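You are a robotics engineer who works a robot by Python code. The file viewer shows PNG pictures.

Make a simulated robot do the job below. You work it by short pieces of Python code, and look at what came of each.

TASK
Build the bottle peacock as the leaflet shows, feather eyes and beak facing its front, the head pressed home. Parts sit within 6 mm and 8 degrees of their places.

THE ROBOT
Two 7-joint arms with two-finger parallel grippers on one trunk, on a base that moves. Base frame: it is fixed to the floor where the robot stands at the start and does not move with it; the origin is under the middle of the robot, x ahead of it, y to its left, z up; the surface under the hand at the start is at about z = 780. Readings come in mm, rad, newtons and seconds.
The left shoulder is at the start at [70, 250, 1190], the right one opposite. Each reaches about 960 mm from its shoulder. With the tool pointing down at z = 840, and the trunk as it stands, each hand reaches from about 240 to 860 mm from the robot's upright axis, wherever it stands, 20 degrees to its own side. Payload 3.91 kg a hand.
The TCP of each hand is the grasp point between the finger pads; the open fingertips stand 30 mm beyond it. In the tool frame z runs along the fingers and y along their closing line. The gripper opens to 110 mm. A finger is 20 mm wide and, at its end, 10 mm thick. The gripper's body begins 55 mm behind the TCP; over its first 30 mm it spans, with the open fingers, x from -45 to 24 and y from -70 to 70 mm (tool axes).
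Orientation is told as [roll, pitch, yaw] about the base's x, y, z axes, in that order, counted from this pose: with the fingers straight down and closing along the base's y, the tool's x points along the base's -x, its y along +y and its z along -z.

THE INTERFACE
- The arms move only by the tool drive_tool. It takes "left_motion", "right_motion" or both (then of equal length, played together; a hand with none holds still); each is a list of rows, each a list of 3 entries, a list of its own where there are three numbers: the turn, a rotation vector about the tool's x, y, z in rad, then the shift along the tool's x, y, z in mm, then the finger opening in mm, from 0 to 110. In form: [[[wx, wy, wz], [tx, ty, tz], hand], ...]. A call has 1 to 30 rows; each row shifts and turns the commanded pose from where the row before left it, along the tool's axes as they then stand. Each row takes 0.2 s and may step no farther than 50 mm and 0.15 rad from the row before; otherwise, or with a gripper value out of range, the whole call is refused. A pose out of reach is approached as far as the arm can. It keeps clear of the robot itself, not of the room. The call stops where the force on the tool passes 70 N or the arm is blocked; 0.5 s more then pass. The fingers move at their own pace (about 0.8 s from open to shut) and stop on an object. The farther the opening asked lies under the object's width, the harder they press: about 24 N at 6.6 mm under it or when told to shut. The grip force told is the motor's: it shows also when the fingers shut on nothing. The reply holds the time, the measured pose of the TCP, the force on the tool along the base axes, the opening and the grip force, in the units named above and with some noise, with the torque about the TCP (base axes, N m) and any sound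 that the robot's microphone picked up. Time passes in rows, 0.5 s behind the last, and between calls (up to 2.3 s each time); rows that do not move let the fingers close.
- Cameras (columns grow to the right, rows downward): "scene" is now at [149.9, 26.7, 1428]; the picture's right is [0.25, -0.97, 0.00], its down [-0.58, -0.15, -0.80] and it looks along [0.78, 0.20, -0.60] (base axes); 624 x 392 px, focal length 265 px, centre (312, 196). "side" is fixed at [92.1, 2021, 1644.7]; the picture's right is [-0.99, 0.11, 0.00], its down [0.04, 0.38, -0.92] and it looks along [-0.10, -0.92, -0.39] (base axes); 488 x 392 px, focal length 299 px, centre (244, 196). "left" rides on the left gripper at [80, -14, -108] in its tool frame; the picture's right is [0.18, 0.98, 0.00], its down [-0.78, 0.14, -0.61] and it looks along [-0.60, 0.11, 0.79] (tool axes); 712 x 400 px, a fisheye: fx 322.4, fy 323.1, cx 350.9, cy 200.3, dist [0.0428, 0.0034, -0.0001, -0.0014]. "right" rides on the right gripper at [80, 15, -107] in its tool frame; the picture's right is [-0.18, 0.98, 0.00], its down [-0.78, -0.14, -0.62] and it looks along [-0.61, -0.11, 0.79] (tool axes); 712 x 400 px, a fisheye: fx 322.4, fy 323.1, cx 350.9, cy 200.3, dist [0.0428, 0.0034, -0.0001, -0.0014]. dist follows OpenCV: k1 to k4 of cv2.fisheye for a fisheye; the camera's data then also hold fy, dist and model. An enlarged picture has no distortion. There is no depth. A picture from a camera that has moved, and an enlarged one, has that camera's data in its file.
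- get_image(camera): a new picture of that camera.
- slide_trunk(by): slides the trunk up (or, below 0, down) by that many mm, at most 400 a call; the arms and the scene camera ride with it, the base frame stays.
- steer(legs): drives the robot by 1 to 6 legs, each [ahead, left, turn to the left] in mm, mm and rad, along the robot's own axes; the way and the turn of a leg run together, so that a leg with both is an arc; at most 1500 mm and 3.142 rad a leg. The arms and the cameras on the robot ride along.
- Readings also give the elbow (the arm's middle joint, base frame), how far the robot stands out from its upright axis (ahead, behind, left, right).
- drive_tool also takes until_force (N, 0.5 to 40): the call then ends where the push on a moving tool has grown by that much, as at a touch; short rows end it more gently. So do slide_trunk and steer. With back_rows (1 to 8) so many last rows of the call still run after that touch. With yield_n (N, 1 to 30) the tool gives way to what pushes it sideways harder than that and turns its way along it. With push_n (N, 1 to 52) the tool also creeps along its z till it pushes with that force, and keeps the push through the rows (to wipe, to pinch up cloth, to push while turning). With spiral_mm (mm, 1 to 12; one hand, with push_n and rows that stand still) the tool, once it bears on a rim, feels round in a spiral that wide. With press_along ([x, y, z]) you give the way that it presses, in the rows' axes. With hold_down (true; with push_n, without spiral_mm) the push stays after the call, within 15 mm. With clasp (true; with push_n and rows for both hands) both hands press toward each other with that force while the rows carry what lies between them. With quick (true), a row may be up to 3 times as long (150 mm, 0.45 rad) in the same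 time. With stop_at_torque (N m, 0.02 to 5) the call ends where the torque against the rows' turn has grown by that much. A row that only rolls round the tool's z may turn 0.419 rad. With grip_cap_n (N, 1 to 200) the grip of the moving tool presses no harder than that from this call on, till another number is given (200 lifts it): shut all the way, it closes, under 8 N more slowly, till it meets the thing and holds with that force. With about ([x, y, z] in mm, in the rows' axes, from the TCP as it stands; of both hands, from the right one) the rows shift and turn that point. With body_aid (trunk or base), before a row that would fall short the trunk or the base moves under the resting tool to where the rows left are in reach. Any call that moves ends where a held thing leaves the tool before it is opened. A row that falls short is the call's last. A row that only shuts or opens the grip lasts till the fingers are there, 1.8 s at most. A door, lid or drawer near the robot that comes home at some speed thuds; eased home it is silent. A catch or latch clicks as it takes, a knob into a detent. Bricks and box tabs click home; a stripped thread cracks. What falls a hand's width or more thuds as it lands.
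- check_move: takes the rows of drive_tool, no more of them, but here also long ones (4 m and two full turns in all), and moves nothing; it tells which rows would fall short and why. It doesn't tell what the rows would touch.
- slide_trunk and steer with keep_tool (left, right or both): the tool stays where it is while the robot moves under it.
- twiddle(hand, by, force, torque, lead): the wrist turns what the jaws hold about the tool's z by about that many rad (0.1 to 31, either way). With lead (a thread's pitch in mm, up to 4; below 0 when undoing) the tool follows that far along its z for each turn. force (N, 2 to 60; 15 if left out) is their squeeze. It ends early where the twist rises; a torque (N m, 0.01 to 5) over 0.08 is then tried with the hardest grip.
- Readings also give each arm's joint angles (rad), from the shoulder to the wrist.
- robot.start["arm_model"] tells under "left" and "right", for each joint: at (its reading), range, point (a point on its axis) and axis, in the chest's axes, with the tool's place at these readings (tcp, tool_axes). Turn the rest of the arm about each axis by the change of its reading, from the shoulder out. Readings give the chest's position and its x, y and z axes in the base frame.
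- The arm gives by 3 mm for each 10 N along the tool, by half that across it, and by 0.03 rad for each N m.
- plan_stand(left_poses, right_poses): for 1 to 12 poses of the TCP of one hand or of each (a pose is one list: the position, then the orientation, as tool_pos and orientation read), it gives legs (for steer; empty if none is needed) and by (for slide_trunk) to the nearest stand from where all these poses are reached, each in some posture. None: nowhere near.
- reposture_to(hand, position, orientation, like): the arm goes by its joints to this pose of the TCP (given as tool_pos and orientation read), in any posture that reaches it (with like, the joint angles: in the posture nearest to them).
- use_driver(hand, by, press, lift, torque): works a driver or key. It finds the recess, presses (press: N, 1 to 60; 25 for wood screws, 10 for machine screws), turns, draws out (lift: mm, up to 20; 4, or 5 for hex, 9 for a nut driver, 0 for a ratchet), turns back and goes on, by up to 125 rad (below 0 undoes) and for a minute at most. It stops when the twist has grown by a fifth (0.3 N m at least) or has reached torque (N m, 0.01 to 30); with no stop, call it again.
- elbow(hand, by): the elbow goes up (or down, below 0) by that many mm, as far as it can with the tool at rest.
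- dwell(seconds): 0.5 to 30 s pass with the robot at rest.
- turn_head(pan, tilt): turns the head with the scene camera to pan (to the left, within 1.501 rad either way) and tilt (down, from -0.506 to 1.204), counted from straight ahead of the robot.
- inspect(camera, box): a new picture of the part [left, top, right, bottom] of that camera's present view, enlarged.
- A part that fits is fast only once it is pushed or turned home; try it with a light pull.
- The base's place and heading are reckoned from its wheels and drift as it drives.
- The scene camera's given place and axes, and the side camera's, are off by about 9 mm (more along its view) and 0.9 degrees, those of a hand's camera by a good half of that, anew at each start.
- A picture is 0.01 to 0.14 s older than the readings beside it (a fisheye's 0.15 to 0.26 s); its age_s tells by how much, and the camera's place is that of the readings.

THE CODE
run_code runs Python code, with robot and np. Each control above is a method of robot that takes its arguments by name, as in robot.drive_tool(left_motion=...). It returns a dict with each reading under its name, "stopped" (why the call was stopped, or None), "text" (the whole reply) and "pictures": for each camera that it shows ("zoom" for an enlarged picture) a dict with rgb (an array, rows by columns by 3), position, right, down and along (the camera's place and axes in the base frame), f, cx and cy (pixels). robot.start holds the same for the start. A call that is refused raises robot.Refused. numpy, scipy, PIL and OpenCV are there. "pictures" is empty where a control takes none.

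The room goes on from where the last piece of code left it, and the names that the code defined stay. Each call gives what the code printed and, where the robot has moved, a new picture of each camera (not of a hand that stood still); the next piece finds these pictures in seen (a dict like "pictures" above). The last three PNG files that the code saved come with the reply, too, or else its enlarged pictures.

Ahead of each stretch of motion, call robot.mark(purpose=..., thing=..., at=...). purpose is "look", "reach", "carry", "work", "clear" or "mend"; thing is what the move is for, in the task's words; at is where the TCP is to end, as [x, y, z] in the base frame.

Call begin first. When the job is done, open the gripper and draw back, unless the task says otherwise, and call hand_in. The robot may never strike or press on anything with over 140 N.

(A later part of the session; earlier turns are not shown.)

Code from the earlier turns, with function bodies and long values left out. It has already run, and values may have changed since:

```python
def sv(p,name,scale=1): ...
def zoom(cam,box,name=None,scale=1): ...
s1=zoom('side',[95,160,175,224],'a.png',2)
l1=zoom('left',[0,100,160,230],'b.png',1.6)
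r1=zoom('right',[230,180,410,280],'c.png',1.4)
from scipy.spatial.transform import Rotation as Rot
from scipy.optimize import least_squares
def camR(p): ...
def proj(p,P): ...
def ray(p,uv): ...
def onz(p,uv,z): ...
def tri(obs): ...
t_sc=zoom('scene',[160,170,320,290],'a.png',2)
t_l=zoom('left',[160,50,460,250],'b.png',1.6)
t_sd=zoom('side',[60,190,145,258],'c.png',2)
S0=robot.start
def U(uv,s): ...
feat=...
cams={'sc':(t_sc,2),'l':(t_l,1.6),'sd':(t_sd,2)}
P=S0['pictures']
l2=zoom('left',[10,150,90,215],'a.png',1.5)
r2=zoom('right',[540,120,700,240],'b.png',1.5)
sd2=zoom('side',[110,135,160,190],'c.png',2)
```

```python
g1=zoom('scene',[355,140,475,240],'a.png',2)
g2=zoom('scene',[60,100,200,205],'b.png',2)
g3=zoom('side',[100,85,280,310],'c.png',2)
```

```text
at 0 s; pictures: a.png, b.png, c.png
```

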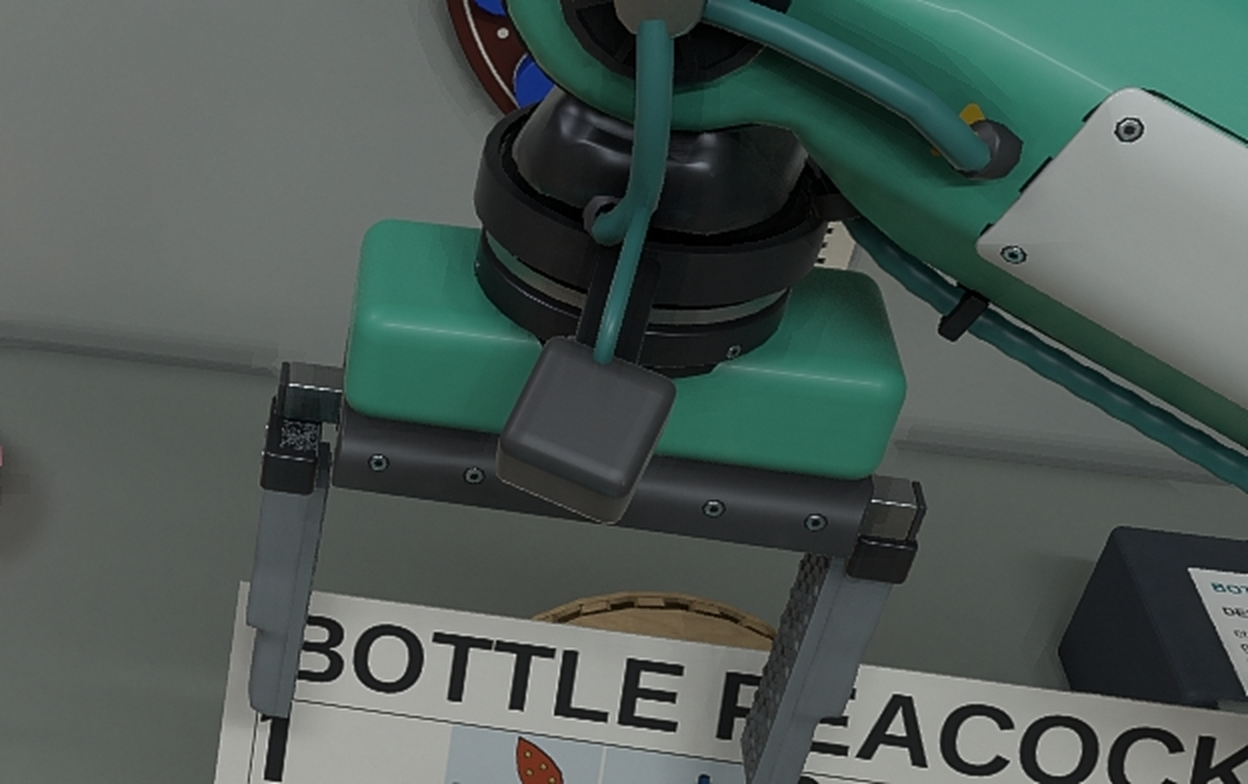

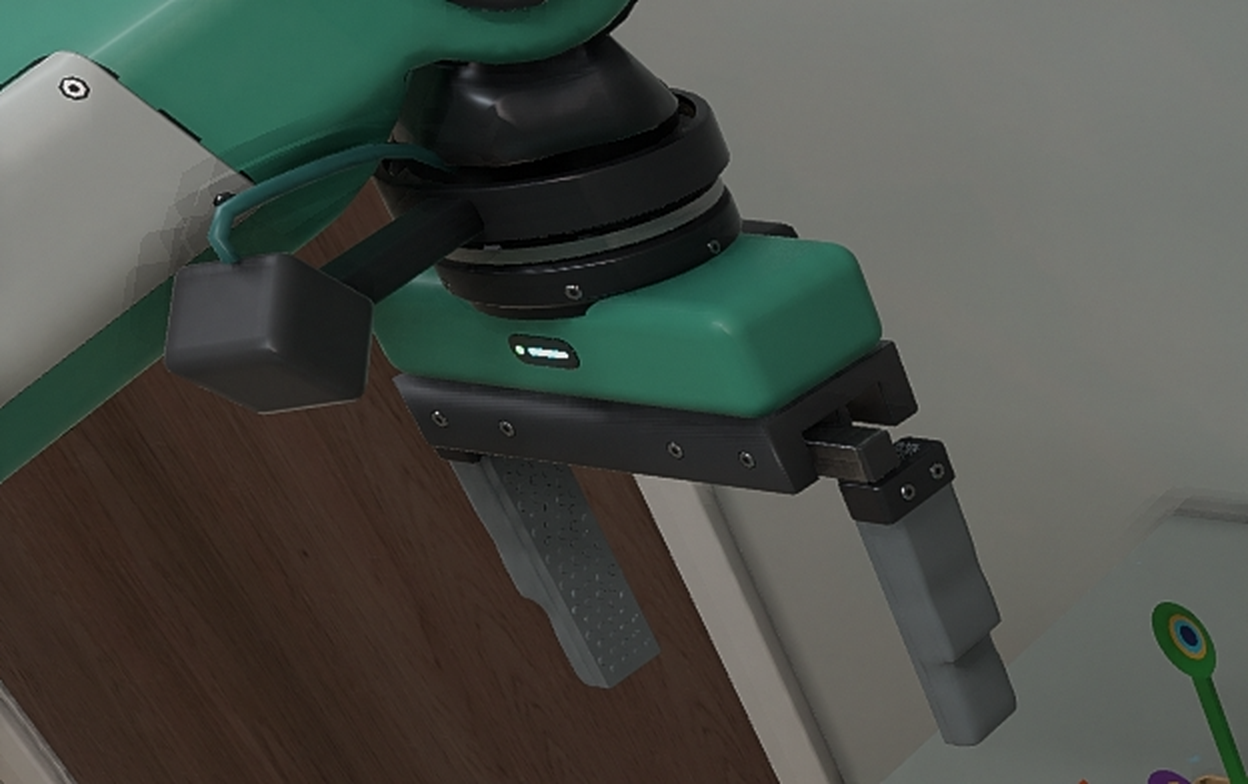

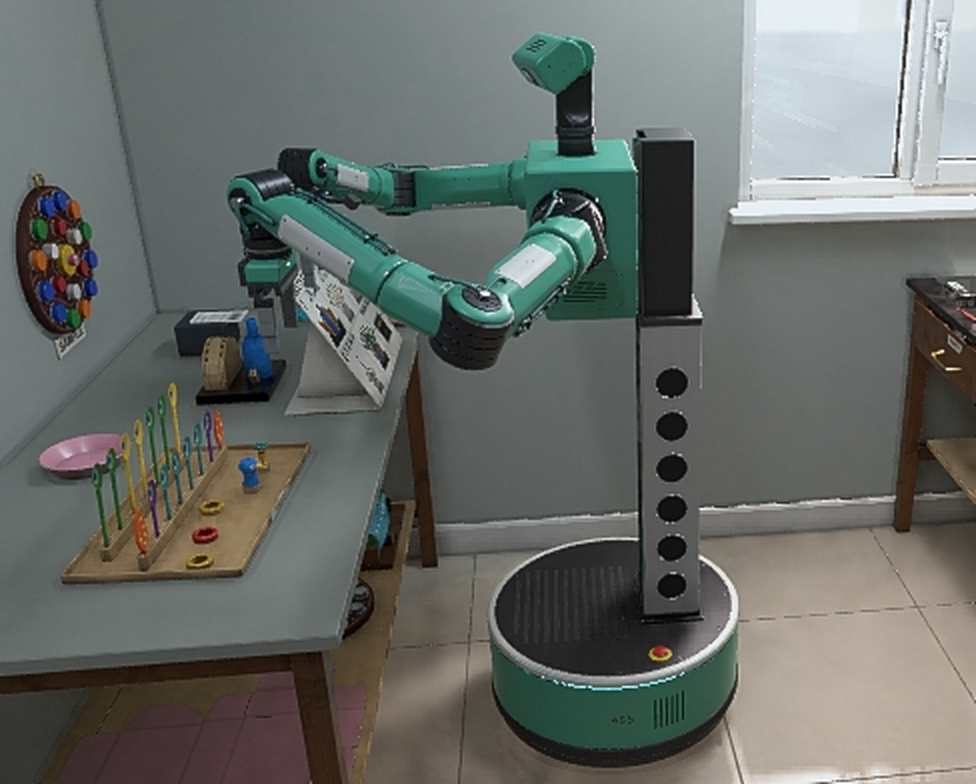

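```python
def corr(p,x):
    q=dict(p); R=camR(p); q['position']=np.array(p['position'],float)+R@x[3:6]
    R2=R@Rot.from_rotvec(x[:3]).as_matrix(); q['right'],q['down'],q['along']=R2.T
    return q
OBS=[]
def add(name,cam,p,uv,s=1,w=1.0): OBS.append((name,cam,p,U(uv,s),w))
cn={'sc':'scene','l':'left','sd':'side'}
for k,f in feat.items():
    for c,uv in f.items(): add(k,cn[c],cams[c][0],uv,cams[c][1],0.3 if k in('FL','FR','BL','crest') else 1)
for k,uv in dict(s6=(345,470),s5=(513,451),s4=(684,428),s3=(861,408),s2=(1040,387),L7=(280,696),L6=(443,680),L5=(613,662),L4=(787,647),L3=(966,628),wRtip=(185,493),beak=(680,10),hole=(663,127),ringB=(965,108),ringC=(648,205)).items(): add(k,'right',r2,uv,1.5)
for k,(a,b) in {'neck':((72,663),(328,205)),'baseFLtop':((637,466),(391,461)),'baseBLtop':((785,722),(136,475)),'baseFRtop':((150,414),(451,345)),'sock':((508,557),(334,391)),'baseFLbot':((668,456),(391,490)),'standBL':((799,384),(445,539))}.items():
    add(k,'left',l1,a,1.6);add(k,'side',s1,b,2)
add('neck','right',r1,(323,548),1.4,0.5)
add('leafTL','scene',g1,(241,582),2); add('leafTL','right',P['right'],(459,178),1,0.5)
add('leafTR','scene',P['scene'],(587,249),1,0.5); add('leafTR','right',P['right'],(19,259),1,0.5)
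def Rbase(o): return Rot.from_euler('xyz',o).as_matrix()@np.diag([-1.,1,-1])
def pose(r,h='left'): return np.array(r[h+'_tool_pos'],float),Rbase(r[h+'_orientation'])
pl,Rl=pose(S0,'left'); pr,Rr=pose(S0,'right')
known={'lf1':pl+Rl@[10,-55,30],'lf2':pl+Rl@[-10,-55,30]}
for nm,p in (('g2',g2),):
    for sx in(10,-10):
        for sy in (55,-55,65,-65): print(sx,sy,proj(p,pl+Rl@[sx,sy,30])*2)
sig={'scene':(0.016,9),'side':(0.016,9),'left':(0.009,5),'right':(0.009,5)}
def BA(OBS,extra=None,x0=None):
    names=sorted({o[0] for o in OBS}); cl=list(sig)
    P0=[tri([(o[2],o[3]) for o in OBS if o[0]==n])[0] for n in names]
    def res(x):
        C={c:x[6*i:6*i+6] for i,c in enumerate(cl)}; Pt=dict(zip(names,x[24:].reshape(-1,3))); r=[]
        cache={}
        for n,c,p,uv,w in OBS:
            if id(p) not in cache: cache[id(p)]=corr(p,C[c])
            r+=list((proj(cache[id(p)],Pt[n])[0]-uv)*w/0.8)
        for c in cl: r+=list(C[c][:3]/sig[c][0]*1.7)+list(C[c][3:]/sig[c][1]*1.7)
        if extra: r+=list(extra(Pt,C))
        return np.array(r)
    s=least_squares(res,np.r_[np.zeros(24),np.ravel(P0)],loss='soft_l1',x_scale=np.r_[np.tile([.01]*3+[5]*3,4),np.ones(3*len(names))*5])
    return {c:s.x[6*i:6*i+6] for i,c in enumerate(cl)},dict(zip(names,s.x[24:].reshape(-1,3))),s
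def ex(Pt,C):
    zs=np.array([Pt['s%d'%i][2] for i in range(1,7)]); zl=np.array([Pt['L%d'%i][2] for i in range(1,8)])
    return list((zs-zs.mean())/0.5)+list((zl-zl.mean())/0.5)+[(Pt['standBL'][2]-781)/3,(Pt['baseFLbot'][2]-780)/3,(Pt['ringA'][2]-Pt['ringC'][2])/.7]
C0,Pt0,s=BA(OBS,ex)
for c in C0: print(c,np.degrees(C0[c][:3]),C0[c][3:])
for k,v in Pt0.items(): print(k,v)
print(np.sqrt(np.mean(s.fun**2)))
```

```text
10 55 [[627.43 657.6 ]]
10 -55 [[953.81 714.23]]
10 65 [[599.   652.67]]
10 -65 [[984.78 719.6 ]]
-10 55 [[679.83 620.45]]
-10 -55 [[999.36 674.09]]
-10 65 [[651.97 615.77]]
-10 -65 [[1029.65  679.17]]
scene [0.23 0.39 0.85] [-4.06  0.54  7.4 ]
side [ 0.03  0.18 -0.06] [ 2.26 -0.64 -1.33]
left [ 0.15 -0.52  0.29] [-9.11 -0.97 -3.61]
right [-0.18  0.11 -0.33] [2.3  1.61 0.16]
BL [838.19 620.17 794.34]
FL [581.   627.14 794.44]
FR [571.31 193.28 791.66]
L1 [786.53 560.56 924.16]
L2 [784.85 508.78 924.16]
L3 [783.11 456.6  924.16]
L4 [781.86 404.59 924.37]
L5 [779.96 352.68 924.18]
L6 [778.74 300.58 924.28]
L7 [777.27 249.08 924.24]
baseBLtop [843.   -40.96 799.38]
baseFLbot [703.15 -48.78 779.78]
baseFLtop [698.23 -41.79 801.1 ]
baseFRtop [ 710.93 -245.7   796.73]
beak [602.53 360.14 829.04]
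crest [630.93 284.68 833.68]
hole [632.14 359.54 842.88]
leafTL [ 644.81   24.94 1017.5 ]
leafTR [ 619.59 -390.46 1044.46]
neck [ 740.2  -144.71  926.65]
ringA [649.63 596.95 795.27]
ringB [664.44 516.24 793.9 ]
ringC [680.35 426.   794.73]
s1 [724.51 535.85 880.24]
s2 [723.49 483.89 879.85]
s3 [721.68 432.44 880.1 ]
s4 [720.22 380.61 880.22]
s5 [719.43 329.49 880.17]
s6 [717.61 277.28 880.19]
sock [739.33 -92.42 827.01]
standBL [656.22  26.32 779.66]
wLtip [726.58 587.69 881.76]
wRtip [716.66 225.64 881.52]
1.39612524485935
at 0 s; pictures: none, as the robot has not moved
```

```python
OBS=[o for o in OBS if not o[0].startswith('leafTL')]
C0,Pt0,s=BA(OBS,ex)
for c in C0: print(c,np.degrees(C0[c][:3]),C0[c][3:])
for k in ['neck','sock','baseFLtop','baseFRtop','baseBLtop','leafTR','L1','L7','s1','wLtip','wRtip']: print(k,Pt0[k])
cs=lambda p:corr(p,C0['scene']); cd=lambda p:corr(p,C0['side']); cl_=lambda p:corr(p,C0['left']); cr=lambda p:corr(p,C0['right'])
print('fan top',onz(cs(g1),U((650,600),2),895))
print('leafTL',tri([(cs(g1),U((241,582),2)),(cd(sd2),U((478,505),2))]))
for uv in [(241,582),(1248,712)]:
    print([onz(cs(g1),U(uv,2),z) for z in (1030,1045,1060)])
print([onz(cr(r1),U(uv,1.4),z) for uv in [(0,515),(995,372)] for z in (1030,1045,1060)])
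print('table edge',onz(cs(P['scene']),(72,291),780),onz(cs(P['scene']),(350,355),780))
print('wall',onz(cd(g3),U((460,551),2),0),onz(cd(g3),U((880,528),2),0),'leg',onz(cd(g3),U((430,566),2),0))
AM=S0['arm_model']
def fk(h,q):
    m=AM[h]; T=np.eye(4); pts=[]
    for i in range(7):
        a=np.array(m['axis'][i]);a=a/np.linalg.norm(a);p=np.array(m['point'][i])
        pts.append(T[:3,:3]@p+T[:3,3])
        R=Rot.from_rotvec(a*(q[i]-m['at'][i])).as_matrix(); M=np.eye(4);M[:3,:3]=R;M[:3,3]=p-R@p; T=T@M
    return T[:3,:3]@np.array(m['tcp'])+T[:3,3], T[:3,:3]@np.array(m['tool_axes']).T, np.array(pts)
print(fk('right',S0['right_joint angles']))
r=robot.check_move(right_motion=[[[0,0,0],[-100,0,-100],110]]); print(r['text'], r.keys())
```

```text
scene [0.1  0.43 0.8 ] [-4.64 -1.86  7.6 ]
side [ 0.02  0.17 -0.04] [ 2.47 -0.75 -1.21]
left [ 0.13 -0.52  0.29] [-9.2 -0.9 -3.4]
right [-0.3   0.14 -0.28] [1.87 0.85 0.29]
neck [ 740.62 -145.12  926.44]
sock [739.72 -92.6  826.93]
baseFLtop [698.62 -41.93 801.02]
baseFRtop [ 711.37 -246.03  796.57]
baseBLtop [843.42 -41.12 799.35]
leafTR [ 619.21 -390.74 1044.  ]
L1 [786.78 560.42 924.2 ]
L7 [777.58 249.04 924.31]
s1 [724.79 535.77 880.28]
wLtip [726.88 587.59 881.73]
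wRtip [717.01 225.55 881.53]
fan top [ 820.3  -130.87  895.  ]
leafTL (array([ 610.12,   26.6 , 1033.73]), [11.0, 11.0])
[array([ 631.85,   25.54, 1030.  ]), array([ 613.77,   25.82, 1045.  ]), array([ 595.68,   26.11, 1060.  ])]
[array([ 640.31, -241.62, 1030.  ]), array([ 621.91, -231.19, 1045.  ]), array([ 603.5 , -220.76, 1060.  ])]
[array([ 628.47, -133.72, 1030.  ]), array([ 615.42, -122.93, 1045.  ]), array([ 602.36, -112.15, 1060.  ]), array([ 626.54,  -11.65, 1030.  ]), array([ 613.68,  -13.07, 1045.  ]), array([ 600.82,  -14.48, 1060.  ])]
table edge [416.18 784.87 780.  ] [433.59  17.21 780.  ]
wall [ 421.92 -699.37    0.  ] [-857.67 -690.98    0.  ] leg [ 501.99 -626.06    0.  ]
(array([ 567.61,  -44.14, -111.34]), array([[-1.  , -0.  ,  0.01],
       [-0.  ,  1.  ,  0.  ],
       [-0.01,  0.  , -1.  ]]), array([[  65.4 , -176.1 ,    0.3 ],
       [  65.4 , -251.7 ,    0.2 ],
       [ 177.04, -293.27,  -14.53],
       [ 444.73, -372.85,  -42.5 ],
       [ 496.78, -271.28,   -4.99],
       [ 566.34,  -44.5 ,   78.66],
       [ 566.73,  -44.41,   23.66]]))
every row is in reach dict_keys(['stopped', 'text', 'every row is in reach', 'pictures'])
at 0 s; pictures: scene, side
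```

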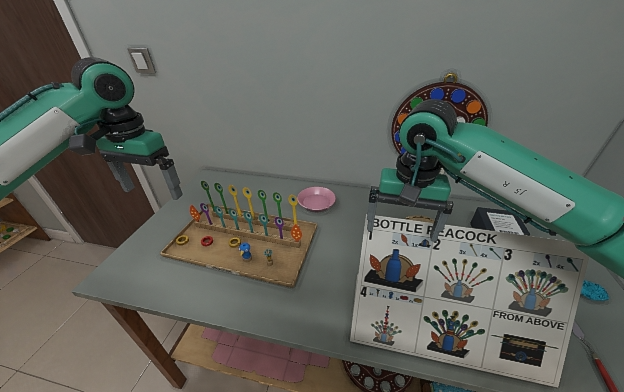

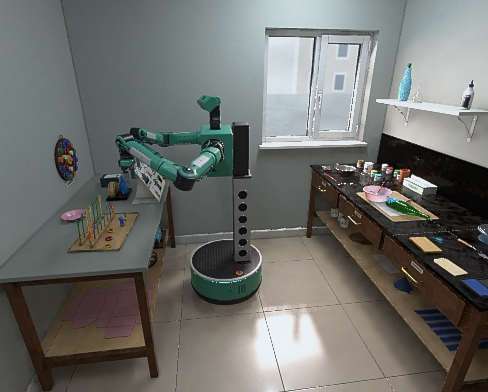

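```python
def rod(a,t):
    K=np.array([[0,-a[2],a[1]],[a[2],0,-a[0]],[-a[1],a[0],0]]); return np.eye(3)+np.sin(t)*K+(1-np.cos(t))*K@K
MM={h:dict(a=np.array(AM[h]['axis'])/np.linalg.norm(AM[h]['axis'],axis=1)[:,None],p=np.array(AM[h]['point']),at=np.array(AM[h]['at']),rg=np.array(AM[h]['range']),t=np.array(AM[h]['tcp']),R=np.array(AM[h]['tool_axes']).T) for h in AM}
def fkj(h,q):
    m=MM[h];R=np.eye(3);t=np.zeros(3);pts=[];ax=[]
    for i in range(7):
        pts.append(R@m['p'][i]+t);ax.append(R@m['a'][i])
        Ri=rod(m['a'][i],q[i]-m['at'][i]); t=R@(m['p'][i]-Ri@m['p'][i])+t; R=R@Ri
    tcp=R@m['t']+t; pts=np.array(pts);ax=np.array(ax)
    J=np.vstack([np.cross(ax,tcp-pts).T/300,ax.T])
    return tcp,R@m['R'],pts,J
def ik(h,p,R,q0,it=40):
    q=np.array(q0,float)
    for i in range(it):
        t,Rt,pts,J=fkj(h,q); e=np.r_[(p-t)/300,Rot.from_matrix(R@Rt.T).as_rotvec()]
        if np.linalg.norm(e)<1e-4: return q,pts,J
        d=J.T@np.linalg.solve(J@J.T+1e-4*np.eye(6),e); d*=min(1,0.4/np.abs(d).max()); q=q+d
        q[3]=max(q[3],0.12)
    return None
def selfmotion(h,p,R,q0,n=30,step=0.12):
    s=ik(h,p,R,q0)
    if s is None: return []
    out=[s]
    for sg in (1,-1):
        q,pts,J=s; prev=None
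        for i in range(n):
            nv=np.linalg.svd(J)[2][-1]
            if prev is None: nv=nv*sg*np.sign(nv[0]+1e-9)
            elif nv@prev<0: nv=-nv
            prev=nv; t=ik(h,p,R,q+step*nv,8)
            if t is None: break
            q,pts,J=t; out.append(t)
            if margin(h,q)<-0.6: break
    return out
def margin(h,q): rg=MM[h]['rg']; return min((q-rg[:,0]).min(),(rg[:,1]-q).min())
def Rx(a): return rod([1,0,0],np.radians(a))
def Ry(a): return rod([0,1,0],np.radians(a))
def Rz(a): return rod([0,0,1],np.radians(a))
D0=np.diag([-1.,1,-1])
def Rtool(tilt,yaw,az=0): return Rz(az)@Rx(-tilt)@Rz(yaw)@D0   # tilt>0: hand leans to +y
LE=np.array([[612,26,1045],[620,-391,1045.]]); LEp=LE[0]+np.linspace(0,1,43)[:,None]*(LE[1]-LE[0])
def segd(a,b,Q=LEp):
    t=np.clip((Q-a)@(b-a)/((b-a)@(b-a)),0,1); return np.linalg.norm(Q-(a+t[:,None]*(b-a)),axis=1).min()
yp=-135
def keyposes(yaw):
    K={'wL':([727,588,886],Rtool(0,yaw)),'L1':([787,560,930],Rtool(0,yaw)),'L7':([778,249,930],Rtool(0,yaw)),'ringA':([650,597,818],Rtool(0,0)),'crest':([631,285,850],Rtool(0,0)),'head':([740,yp,960],Rtool(0,0))}
    for sg in (1,-1):
        K['wing%d'%sg]=([740,yp+sg*102,885],Rtool(sg*40,yaw))
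        K['long%d'%sg]=([822,yp+sg*185*np.sin(.88),825+185*np.cos(.88)],Rtool(sg*50,yaw))
        K['longpre%d'%sg]=([822,yp+sg*230*np.sin(.88),825+230*np.cos(.88)],Rtool(sg*50,yaw))
        K['short%d'%sg]=([795,yp+sg*155*np.sin(.73),825+155*np.cos(.73)],Rtool(sg*42,yaw))
    K['long0']=([822,yp,1060],Rtool(0,yaw))
    return K
def evalstand(h,bx,by,hd,cz,yaw,q0):
    Rc=Rz(hd); pc=np.array([bx,by,cz])
    for k,(p,R) in keyposes(yaw).items():
        sols=selfmotion(h,Rc.T@(np.array(p)-pc),Rc.T@R,q0)
        L=[]
        for q,pts,J in sols:
            w=pts@Rc.T+pc; L.append((margin(h,q),min(segd(w[3],w[5]),segd(w[1],w[3])),w[3],q))
        ok=[l for l in L if l[0]>0.05]
        if not ok: print(k,'NONE',len(L),max([l[0] for l in L]) if L else None); continue
        b=max(ok,key=lambda l:l[0]); 
        print('%-10s marg %.2f clr %3.0f elb %s q %s | clr range %.0f..%.0f elbz %.0f..%.0f'%(k,b[0],b[1],b[2].round(),b[3],min(l[1] for l in ok),max(l[1] for l in ok),min(l[2][2] for l in ok),max(l[2][2] for l in ok)))
qR=np.array(S0['right_joint angles'])
for yaw in (90,-90):
    print('yaw',yaw); evalstand('right',100,190,45,1330,yaw,qR+np.r_[0,0,0,0,0,0,1.5 if yaw==-90 else 0])
```

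```text
yaw 90
wL NONE 33 -0.29112808677958935
L1 NONE 27 -0.4054272329396045
L7 NONE 37 -0.2948672727182444
ringA      marg 0.63 clr 242 elb [ 623.  256. 1151.] q [ 1.1   0.23 -1.6   0.92 -1.87  1.19 -1.59] | clr range 213..332 elbz 1036..1260
crest      marg 0.61 clr 146 elb [ 704.  -24. 1232.] q [ 1.16  1.   -1.88  1.91 -2.05  1.05 -1.28] | clr range 16..207 elbz 952..1318
head       marg 0.53 clr 163 elb [ 509. -291. 1394.] q [ 1.04  1.96 -1.77  1.86 -1.57  0.85 -2.47] | clr range 74..163 elbz 1069..1502
wing1 NONE 36 -0.2312257430899627
long1 NONE 26 -0.38164475624627325
longpre1 NONE 27 -0.38048468216064535
short1 NONE 32 -0.388952778194648
wing-1     marg 0.25 clr 106 elb [ 605. -227. 1349.] q [ 0.08  1.67 -1.64  1.19 -2.61 -1.08 -2.76] | clr range 102..111 elbz 1343..1349
long-1 NONE 3 -2.3088622709701765
longpre-1 NONE 3 -2.3463478020914135
short-1 NONE 3 -2.1671570297645824
long0 NONE 3 -1.1892337299731155
yaw -90
wL         marg 0.70 clr 250 elb [ 649.  243. 1187.] q [ 1.19  0.3  -1.55  0.89 -1.8   1.28 -0.17] | clr range 216..340 elbz 1072..1303
L1         marg 0.78 clr 274 elb [ 676.  229. 1244.] q [ 1.35  0.38 -1.77  0.88 -1.55  1.23 -0.27] | clr range 211..339 elbz 1091..1326
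L7         marg 0.80 clr 202 elb [ 695.  -80. 1268.] q [ 1.22  1.17 -1.68  1.71 -1.78  1.17 -0.19] | clr range 3..250 elbz 1002..1364
ringA      marg 0.63 clr 238 elb [ 620.  254. 1144.] q [ 1.07  0.23 -1.56  0.92 -1.91  1.21 -1.6 ] | clr range 213..334 elbz 1038..1263
crest      marg 0.61 clr 148 elb [ 705.  -22. 1234.] q [ 1.17  1.   -1.9   1.91 -2.05  1.04 -1.28] | clr range 16..208 elbz 954..1321
head       marg 0.53 clr 163 elb [ 509. -291. 1394.] q [ 1.03  1.96 -1.77  1.86 -1.57  0.85 -2.47] | clr range 74..163 elbz 1070..1502
wing1      marg 0.51 clr 118 elb [ 656. -162. 1290.] q [ 1.2   1.39 -2.01  1.79 -2.04  1.49 -0.18] | clr range 46..123 elbz 1133..1314
long1      marg 0.31 clr 198 elb [ 692.  -98. 1305.] q [ 1.48  1.22 -2.19  1.58 -1.93  1.69 -0.31] | clr range 157..208 elbz 1220..1330
longpre1   marg 0.27 clr 221 elb [ 701.  -78. 1321.] q [ 1.59  1.17 -2.26  1.6  -1.86  1.74 -0.29] | clr range 190..229 elbz 1257..1341
short1     marg 0.41 clr 176 elb [ 658. -162. 1310.] q [ 1.46  1.41 -2.14  1.72 -1.99  1.6  -0.33] | clr range 117..181 elbz 1187..1332
wing-1     marg 0.34 clr 102 elb [ 583. -247. 1347.] q [ 0.77  1.7  -2.2   1.19  0.36  1.04 -2.66] | clr range 3..110 elbz 1064..1349
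long-1     marg 0.26 clr  75 elb [ 505. -254. 1156.] q [ 2.58  2.12 -2.27  0.66 -1.26  1.75 -2.03] | clr range 51..96 elbz 1112..1193
longpre-1  marg 0.21 clr 111 elb [ 525. -261. 1194.] q [ 2.5   2.01 -2.36  0.51 -1.08  1.78 -2.12] | clr range 88..119 elbz 1151..1209
short-1    marg 0.52 clr 161 elb [ 576. -252. 1358.] q [ 0.79  1.74 -2.04  1.08  0.19  1.16 -2.47] | clr range 26..174 elbz 1062..1368
long0      marg 0.63 clr 267 elb [ 511. -293. 1376.] q [ 1.19  1.94 -1.56  1.7  -1.48  1.22 -1.04] | clr range 121..291 elbz 1126..1559
at 0 s; pictures: none, as the robot has not moved
```

```python
def keyposes(yaw):
    K={'wL':([727,592,886],Rtool(15,yaw)),'wR':([717,222,886],Rtool(-12,yaw)),'L1':([787,560,930],Rtool(0,yaw)),'L1up':([787,560,1030],Rtool(0,yaw)),'s1':([725,536,900],Rtool(0,yaw)),'ringA':([650,597,818],Rtool(0,0)),'head':([740,yp,960],Rtool(0,0))}
    for sg in (1,-1):
        K['wing%d'%sg]=([740,yp+sg*102,885],Rtool(sg*26,yaw))
        K['long%d'%sg]=([822,yp+sg*185*np.sin(.88),825+185*np.cos(.88)],Rtool(50 if sg>0 else -25,yaw))
        K['longpre%d'%sg]=([822,yp+sg*230*np.sin(.88),825+230*np.cos(.88)],Rtool(50 if sg>0 else -25,yaw))
        K['short%d'%sg]=([795,yp+sg*155*np.sin(.73),825+155*np.cos(.73)],Rtool(42 if sg>0 else -25,yaw))
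    K['long0']=([822,yp,1060],Rtool(0,yaw))
    return K
for st in [(100,215,45,1330),(100,215,35,1330),(100,230,55,1350)]:
    print(st); evalstand('right',*st,-90,qR+np.r_[0,0,0,0,0,0,1.5])
```

```text
(100, 215, 45, 1330)
wL         marg 0.58 clr 307 elb [ 630.  314. 1213.] q [ 1.28  0.18 -1.81  0.71 -1.6   1.43 -0.21] | clr range 272..351 elbz 1101..1274
wR         marg 0.61 clr 143 elb [ 667. -118. 1283.] q [ 1.19  1.34 -1.87  1.9  -1.89  0.77 -0.12] | clr range 9..162 elbz 939..1332
L1         marg 0.79 clr 278 elb [ 689.  226. 1248.] q [ 1.35  0.45 -1.77  0.99 -1.58  1.22 -0.23] | clr range 205..349 elbz 1076..1339
L1up       marg 0.69 clr 310 elb [ 703.  211. 1312.] q [ 1.53  0.51 -1.82  1.12 -1.48  1.32 -0.18] | clr range 218..371 elbz 1099..1406
s1         marg 0.80 clr 247 elb [ 695.  192. 1224.] q [ 1.27  0.53 -1.72  1.24 -1.73  1.21 -0.03] | clr range 157..349 elbz 1025..1347
ringA      marg 0.71 clr 238 elb [ 636.  252. 1143.] q [ 1.06  0.3  -1.56  1.04 -1.93  1.22 -1.56] | clr range 209..345 elbz 1019..1275
head       marg 0.45 clr 162 elb [ 492. -276. 1387.] q [ 1.13  1.99 -1.84  1.83 -1.56  0.87 -2.55] | clr range 74..163 elbz 1067..1494
wing1      marg 0.67 clr 120 elb [ 619. -187. 1313.] q [ 1.06  1.56 -1.86  1.84 -2.02  1.24 -0.3 ] | clr range 4..121 elbz 1033..1316
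long1      marg 0.33 clr 196 elb [ 684.  -92. 1306.] q [ 1.48  1.28 -2.19  1.59 -1.96  1.68 -0.33] | clr range 150..205 elbz 1217..1330
longpre1   marg 0.27 clr 218 elb [ 692.  -74. 1321.] q [ 1.6   1.23 -2.26  1.62 -1.9   1.74 -0.31] | clr range 183..226 elbz 1250..1339
short1     marg 0.43 clr 174 elb [ 646. -154. 1312.] q [ 1.45  1.46 -2.14  1.72 -2.02  1.58 -0.36] | clr range 102..178 elbz 1172..1328
wing-1     marg 0.50 clr 112 elb [ 571. -229. 1373.] q [ 0.67  1.77 -2.03  1.28  0.11  0.79 -2.5 ] | clr range 13..120 elbz 1062..1379
long-1     marg 0.66 clr 195 elb [ 581. -222. 1362.] q [ 0.67  1.73 -1.9   0.98 -0.05  1.05 -2.32] | clr range 48..208 elbz 1081..1372
longpre-1  marg 0.63 clr 210 elb [ 580. -223. 1367.] q [ 0.62  1.75 -1.91  0.88  0.    1.16 -2.37] | clr range 73..221 elbz 1106..1374
short-1    marg 0.72 clr 180 elb [ 567. -229. 1391.] q [ 0.61  1.82 -1.81  1.21 -0.1   0.9  -2.28] | clr range 32..189 elbz 1048..1406
long0      marg 0.60 clr 266 elb [ 502. -273. 1376.] q [ 1.21  1.96 -1.59  1.66 -1.46  1.22 -1.11] | clr range 129..291 elbz 1136..1554
(100, 215, 35, 1330)
wL NONE 0 None
wR         marg 0.71 clr 132 elb [ 650. -130. 1259.] q [ 1.23  1.1  -1.85  1.8  -1.84  0.85 -0.17] | clr range 7..163 elbz 944..1339
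L1         marg 0.54 clr 261 elb [ 629.  237. 1211.] q [ 1.26  0.13 -1.54  0.68 -1.75  1.33 -0.4 ] | clr range 237..336 elbz 1124..1302
L1up       marg 0.61 clr 303 elb [ 656.  221. 1294.] q [ 1.48  0.21 -1.76  0.85 -1.5   1.37 -0.31] | clr range 241..367 elbz 1141..1379
s1         marg 0.66 clr 218 elb [ 646.  189. 1192.] q [ 1.21  0.26 -1.58  1.01 -1.82  1.31 -0.17] | clr range 174..339 elbz 1060..1325
ringA      marg 0.42 clr 249 elb [ 582.  259. 1144.] q [ 1.09  0.02 -1.59  0.77 -1.9   1.21 -1.72] | clr range 234..334 elbz 1057..1246
head       marg 0.52 clr 161 elb [ 494. -301. 1372.] q [ 0.79  1.76 -1.43  1.8  -1.57  0.93 -2.48] | clr range 58..163 elbz 1030..1495
wing1      marg 0.65 clr 115 elb [ 604. -208. 1284.] q [ 1.21  1.33 -1.91  1.77 -2.02  1.34 -0.34] | clr range 4..122 elbz 1039..1324
long1      marg 0.33 clr 191 elb [ 673.  -90. 1302.] q [ 1.5   1.   -2.21  1.48 -1.91  1.68 -0.36] | clr range 145..204 elbz 1212..1334
longpre1   marg 0.28 clr 217 elb [ 682.  -66. 1325.] q [ 1.6   0.93 -2.28  1.5  -1.82  1.71 -0.34] | clr range 180..227 elbz 1248..1348
short1     marg 0.41 clr 172 elb [ 642. -157. 1306.] q [ 1.49  1.18 -2.15  1.63 -1.96  1.6  -0.37] | clr range 107..181 elbz 1177..1345
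wing-1     marg 0.86 clr 103 elb [ 514. -291. 1348.] q [ 0.65  1.68 -1.69  1.3  -0.35  0.78 -2.14] | clr range 4..118 elbz 1025..1381
long-1     marg 0.94 clr 178 elb [ 533. -278. 1333.] q [ 0.35  1.62 -1.21  1.   -0.47  1.07 -2.06] | clr range 78..203 elbz 1129..1375
longpre-1  marg 0.86 clr 197 elb [ 534. -277. 1346.] q [ 0.12  1.65 -1.04  0.92 -0.39  1.15 -2.13] | clr range 101..218 elbz 1148..1379
short-1    marg 0.88 clr 165 elb [ 511. -292. 1349.] q [ 0.77  1.69 -1.6   1.22 -0.57  0.94 -1.95] | clr range 55..188 elbz 1087..1408
long0      marg 0.81 clr 269 elb [ 512. -288. 1382.] q [ 0.53  1.75 -0.91  1.62 -1.43  1.2  -1.05] | clr range 201..291 elbz 1243..1549
(100, 230, 55, 1350)
wL         marg 0.67 clr 333 elb [ 687.  318. 1246.] q [ 1.29  0.51 -1.87  1.02 -1.58  1.33 -0.06] | clr range 259..382 elbz 1065..1316
wR         marg 0.57 clr 161 elb [ 680.  -77. 1334.] q [ 1.13  1.56 -1.98  1.94 -1.94  0.6  -0.09] | clr range 30..162 elbz 1021..1335
L1         marg 0.81 clr 302 elb [ 726.  226. 1267.] q [ 1.3   0.77 -1.75  1.23 -1.64  1.16 -0.12] | clr range 200..377 elbz 1054..1368
L1up       marg 0.72 clr 329 elb [ 737.  208. 1325.] q [ 1.49  0.83 -1.8   1.36 -1.56  1.28 -0.08] | clr range 216..391 elbz 1105..1426
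s1         marg 0.85 clr 275 elb [ 725.  199. 1244.] q [ 1.2   0.82 -1.7   1.43 -1.78  1.15  0.06] | clr range 156..367 elbz 1015..1356
ringA      marg 0.88 clr 271 elb [ 680.  267. 1174.] q [ 1.04  0.58 -1.62  1.25 -1.91  1.12 -1.42] | clr range 206..378 elbz 1010..1302
head       marg 0.30 clr 161 elb [ 470. -239. 1382.] q [ 1.39  2.26 -2.1   1.76 -1.58  0.89 -2.7 ] | clr range 130..163 elbz 1230..1486
wing1      marg 0.68 clr 127 elb [ 651. -117. 1374.] q [ 0.81  1.72 -1.86  1.83 -2.01  0.98 -0.24] | clr range 119..131 elbz 1328..1426
long1      marg 0.42 clr 204 elb [ 687.  -66. 1332.] q [ 1.32  1.53 -2.13  1.63 -2.01  1.58 -0.32] | clr range 140..207 elbz 1214..1337
longpre1   marg 0.32 clr 223 elb [ 690.  -61. 1334.] q [ 1.45  1.52 -2.17  1.68 -1.99  1.69 -0.32] | clr range 173..225 elbz 1244..1340
short1     marg 0.77 clr 192 elb [ 686.  -63. 1399.] q [-0.31  1.74 -0.72  1.74 -1.88  1.23 -0.26] | clr range 173..199 elbz 1322..1446
wing-1     marg 0.67 clr 121 elb [ 669.  -95. 1341.] q [-0.4   1.6  -1.64  1.12 -2.19 -1.1   0.17] | clr range 120..121 elbz 1338..1346
long-1     marg 0.37 clr 141 elb [ 506. -210. 1241.] q [ 2.03  2.2  -2.18  0.77 -1.19  1.41 -2.06] | clr range 65..175 elbz 1108..1309
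longpre-1  marg 0.41 clr 164 elb [ 522. -207. 1257.] q [ 1.99  2.15 -2.15  0.63 -1.14  1.48 -2.14] | clr range 101..189 elbz 1146..1306
short-1    marg 0.31 clr 142 elb [ 475. -232. 1279.] q [ 1.82  2.25 -2.22  1.06 -1.03  1.23 -1.96] | clr range 45..189 elbz 1075..1391
long0      marg 0.42 clr 291 elb [ 576. -135. 1527.] q [ 0.47  2.14 -1.58  1.62 -0.8   0.69 -1.51] | clr range 121..291 elbz 1122..1557
at 0 s; pictures: none, as the robot has not moved
```

```python
robot.mark(purpose='reach',thing='wing',at=[560,580,1220])
r=robot.slide_trunk(by=150); print(r['text']); R1=r
```

```text
time: 2.3
left_tool_pos: [517.8, 472.6, 1276.1]
left_orientation: [-0.002, 0.002, 0.001]
left_ft_force: [-0.4, 0.7, -0.5]
left_torque: [0.01, -0.03, 0.01]
left_width: 109.9
left_grip_force: 0.1
left_joint angles: [1.271, 1.234, -0.857, 1.799, 1.569, -2.009, 0.529]
left_elbow: [212.3, 624.7, 1311.6]
right_tool_pos: [577.0, -41.2, 1222.7]
right_orientation: [-0.003, 0.003, 0.0]
right_ft_force: [-0.2, 0.7, -0.1]
right_torque: [-0.03, -0.02, 0.03]
right_width: 110.0
right_grip_force: 0.0
right_joint angles: [1.428, 0.354, -1.194, 1.669, -1.681, 1.908, -1.873]
right_elbow: [448.0, -372.2, 1295.0]
trunk travel left (down, up): [-775.0, 165.0]
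robot x, y, heading: [1.0, 3.6, 0.002]
stands out: [626.0, 290.0, 704.0, 447.0]
chest position: [6.1, 2.7, 1341.5]
chest axes: [[1.0, 0.0, -0.004], [0.0, 1.0, -0.0015], [0.004, 0.0015, 1.0]]
head pan, tilt: [0.255, 0.637]
at 2 s; pictures: scene, right, left, side
```

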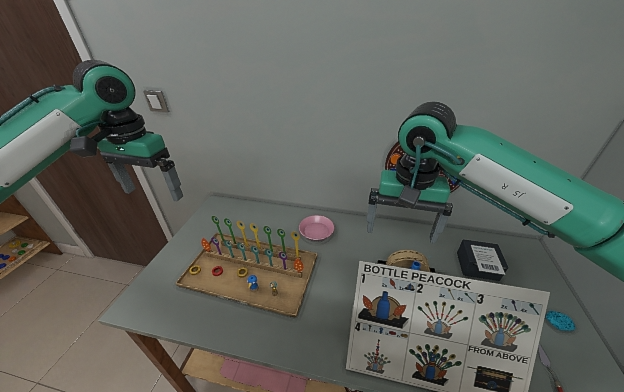

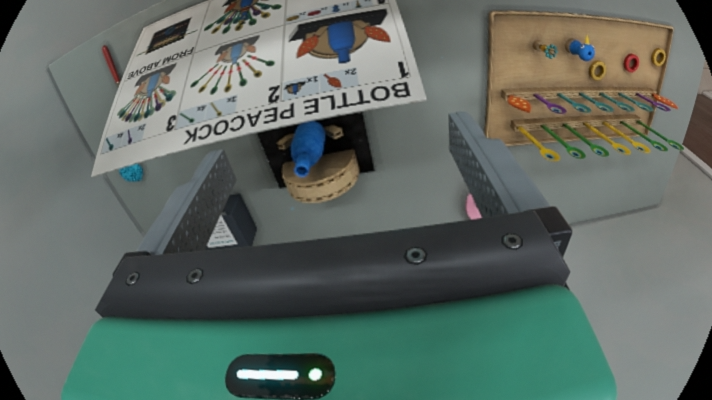

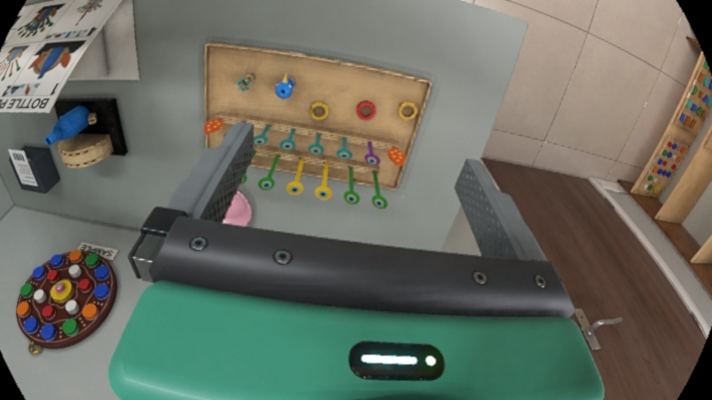

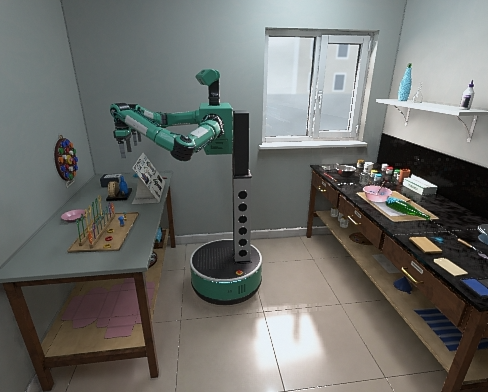

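```python
pA=zoom('right',[265,105,375,215],'a.png',1.6)
pB=zoom('left',[40,90,135,185],'b.png',1.6)
pC=zoom('right',[495,20,690,175],'c.png',1.6)
pD=zoom('left',[195,40,435,220])
pE=zoom('scene',[165,205,325,320])
pF=zoom('scene',[370,235,450,285])
for i in range(4):
    z=robot.get_image(camera='right'); p=z['pictures']['right']; print(p['position'],np.array(p['along'])*1000,[k for k in z.keys()][:6])
```

```text
[ 496.7  -26.7 1329.5] [ 602.7 -110.8 -790.2] ['stopped', 'text', 'taken', 'pictures']
[ 496.7  -26.7 1329.5] [ 602.7 -110.8 -790.2] ['stopped', 'text', 'taken', 'pictures']
[ 496.7  -26.7 1329.5] [ 602.7 -110.8 -790.2] ['stopped', 'text', 'taken', 'pictures']
[ 496.7  -26.7 1329.5] [ 602.7 -110.8 -790.2] ['stopped', 'text', 'taken', 'pictures']
at 2 s; pictures: a.png, b.png, c.png
```

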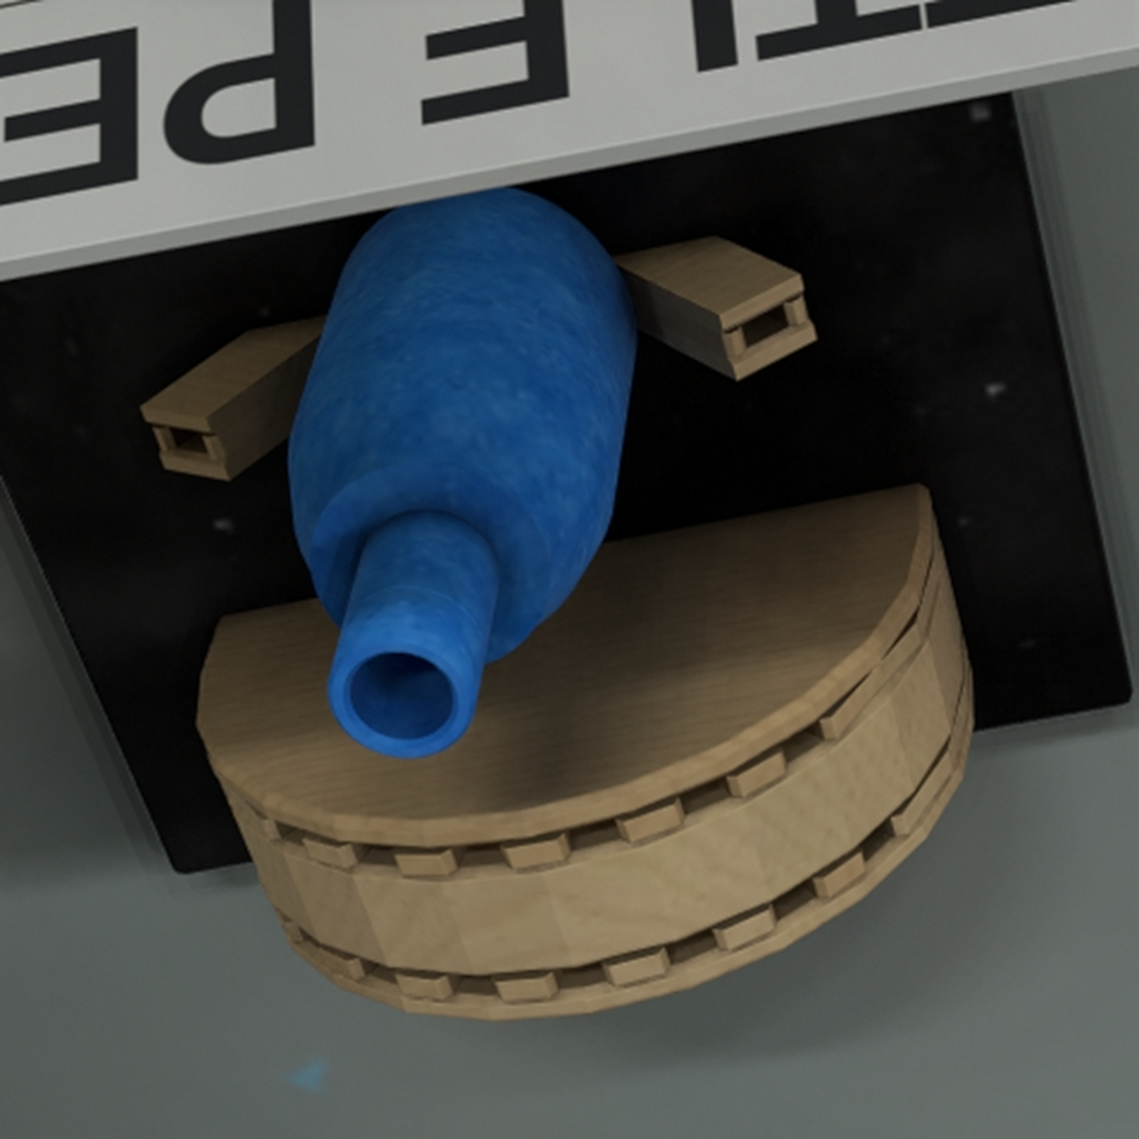

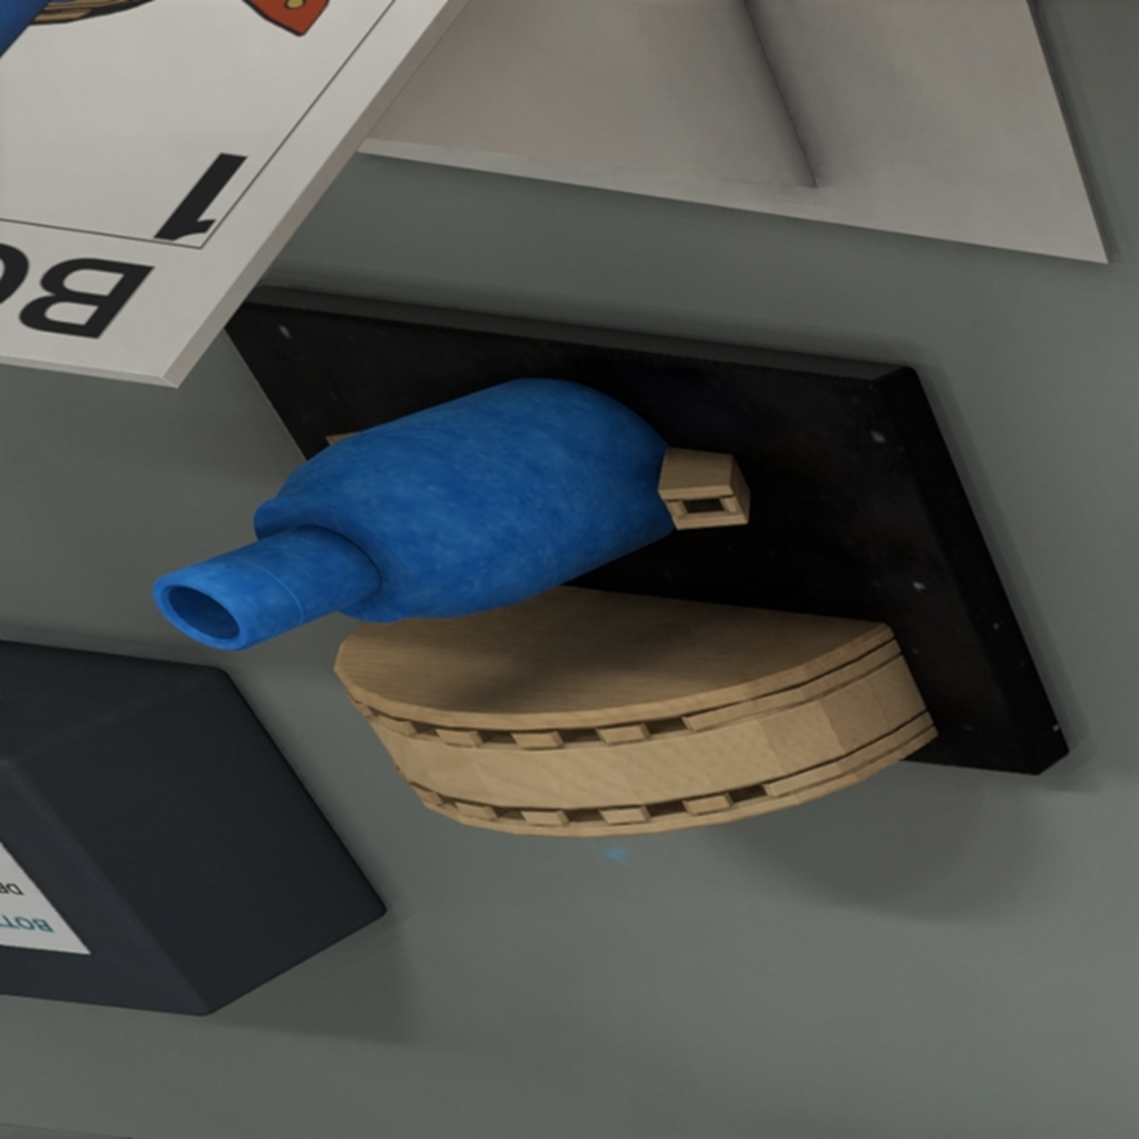

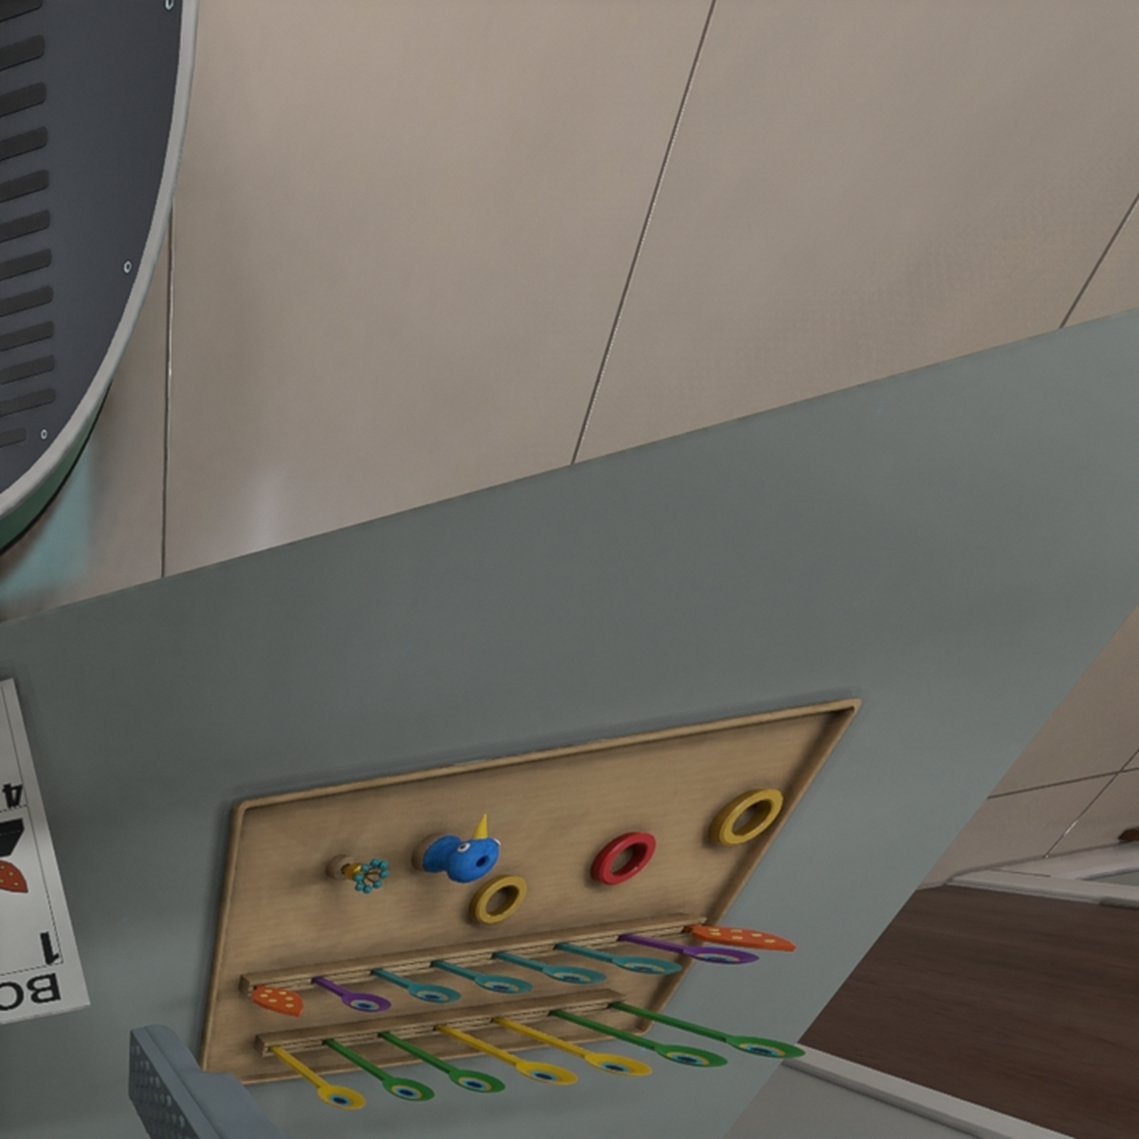

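```python
pG=zoom('right',[500,85,620,170]); pH=zoom('right',[590,85,690,165]); pI=zoom('right',[280,150,360,210]); pJ=zoom('right',[525,25,675,85])
th=np.radians(43); d=np.array([100-1,220-3.6])
V=np.array([[np.sin(th),-(1-np.cos(th))],[1-np.cos(th),np.sin(th)]])/th
al=np.linalg.solve(V,d); print(al)
robot.mark(purpose='reach',thing='wing',at=[550,583,1222])
r=robot.steer(legs=[[float(al[0]),float(al[1]),float(th)]]); print(r['text']); R2=r
```

```text
[175.51 169.  ]
time: 5.2
left_tool_pos: [159.7, 918.2, 1275.6]
left_orientation: [-0.003, 0.001, 0.754]
left_ft_force: [-0.8, 0.2, -0.6]
left_torque: [-0.04, 0.02, 0.0]
left_width: 109.9
left_grip_force: 0.0
left_joint angles: [1.271, 1.236, -0.857, 1.799, 1.569, -2.009, 0.529]
left_elbow: [-165.6, 817.2, 1311.1]
right_tool_pos: [552.4, 582.3, 1222.0]
right_orientation: [-0.004, 0.001, 0.752]
right_ft_force: [0.3, 0.5, 0.7]
right_torque: [0.01, 0.02, 0.02]
right_width: 110.0
right_grip_force: 0.0
right_joint angles: [1.428, 0.354, -1.194, 1.669, -1.681, 1.908, -1.873]
right_elbow: [684.1, 254.2, 1293.9]
trunk travel left (down, up): [-778.0, 162.0]
robot x, y, heading: [104.8, 220.3, 0.751]
stands out: [626.0, 290.0, 705.0, 445.0]
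chest position: [106.4, 225.0, 1341.9]
chest axes: [[0.7298, 0.6836, -0.0041], [-0.6836, 0.7298, -0.0022], [0.0015, 0.0045, 1.0]]
head pan, tilt: [0.255, 0.637]
at 5 s; pictures: scene, right, left, side, 038_zoom.png, 039_zoom.png, 040_zoom.png
```

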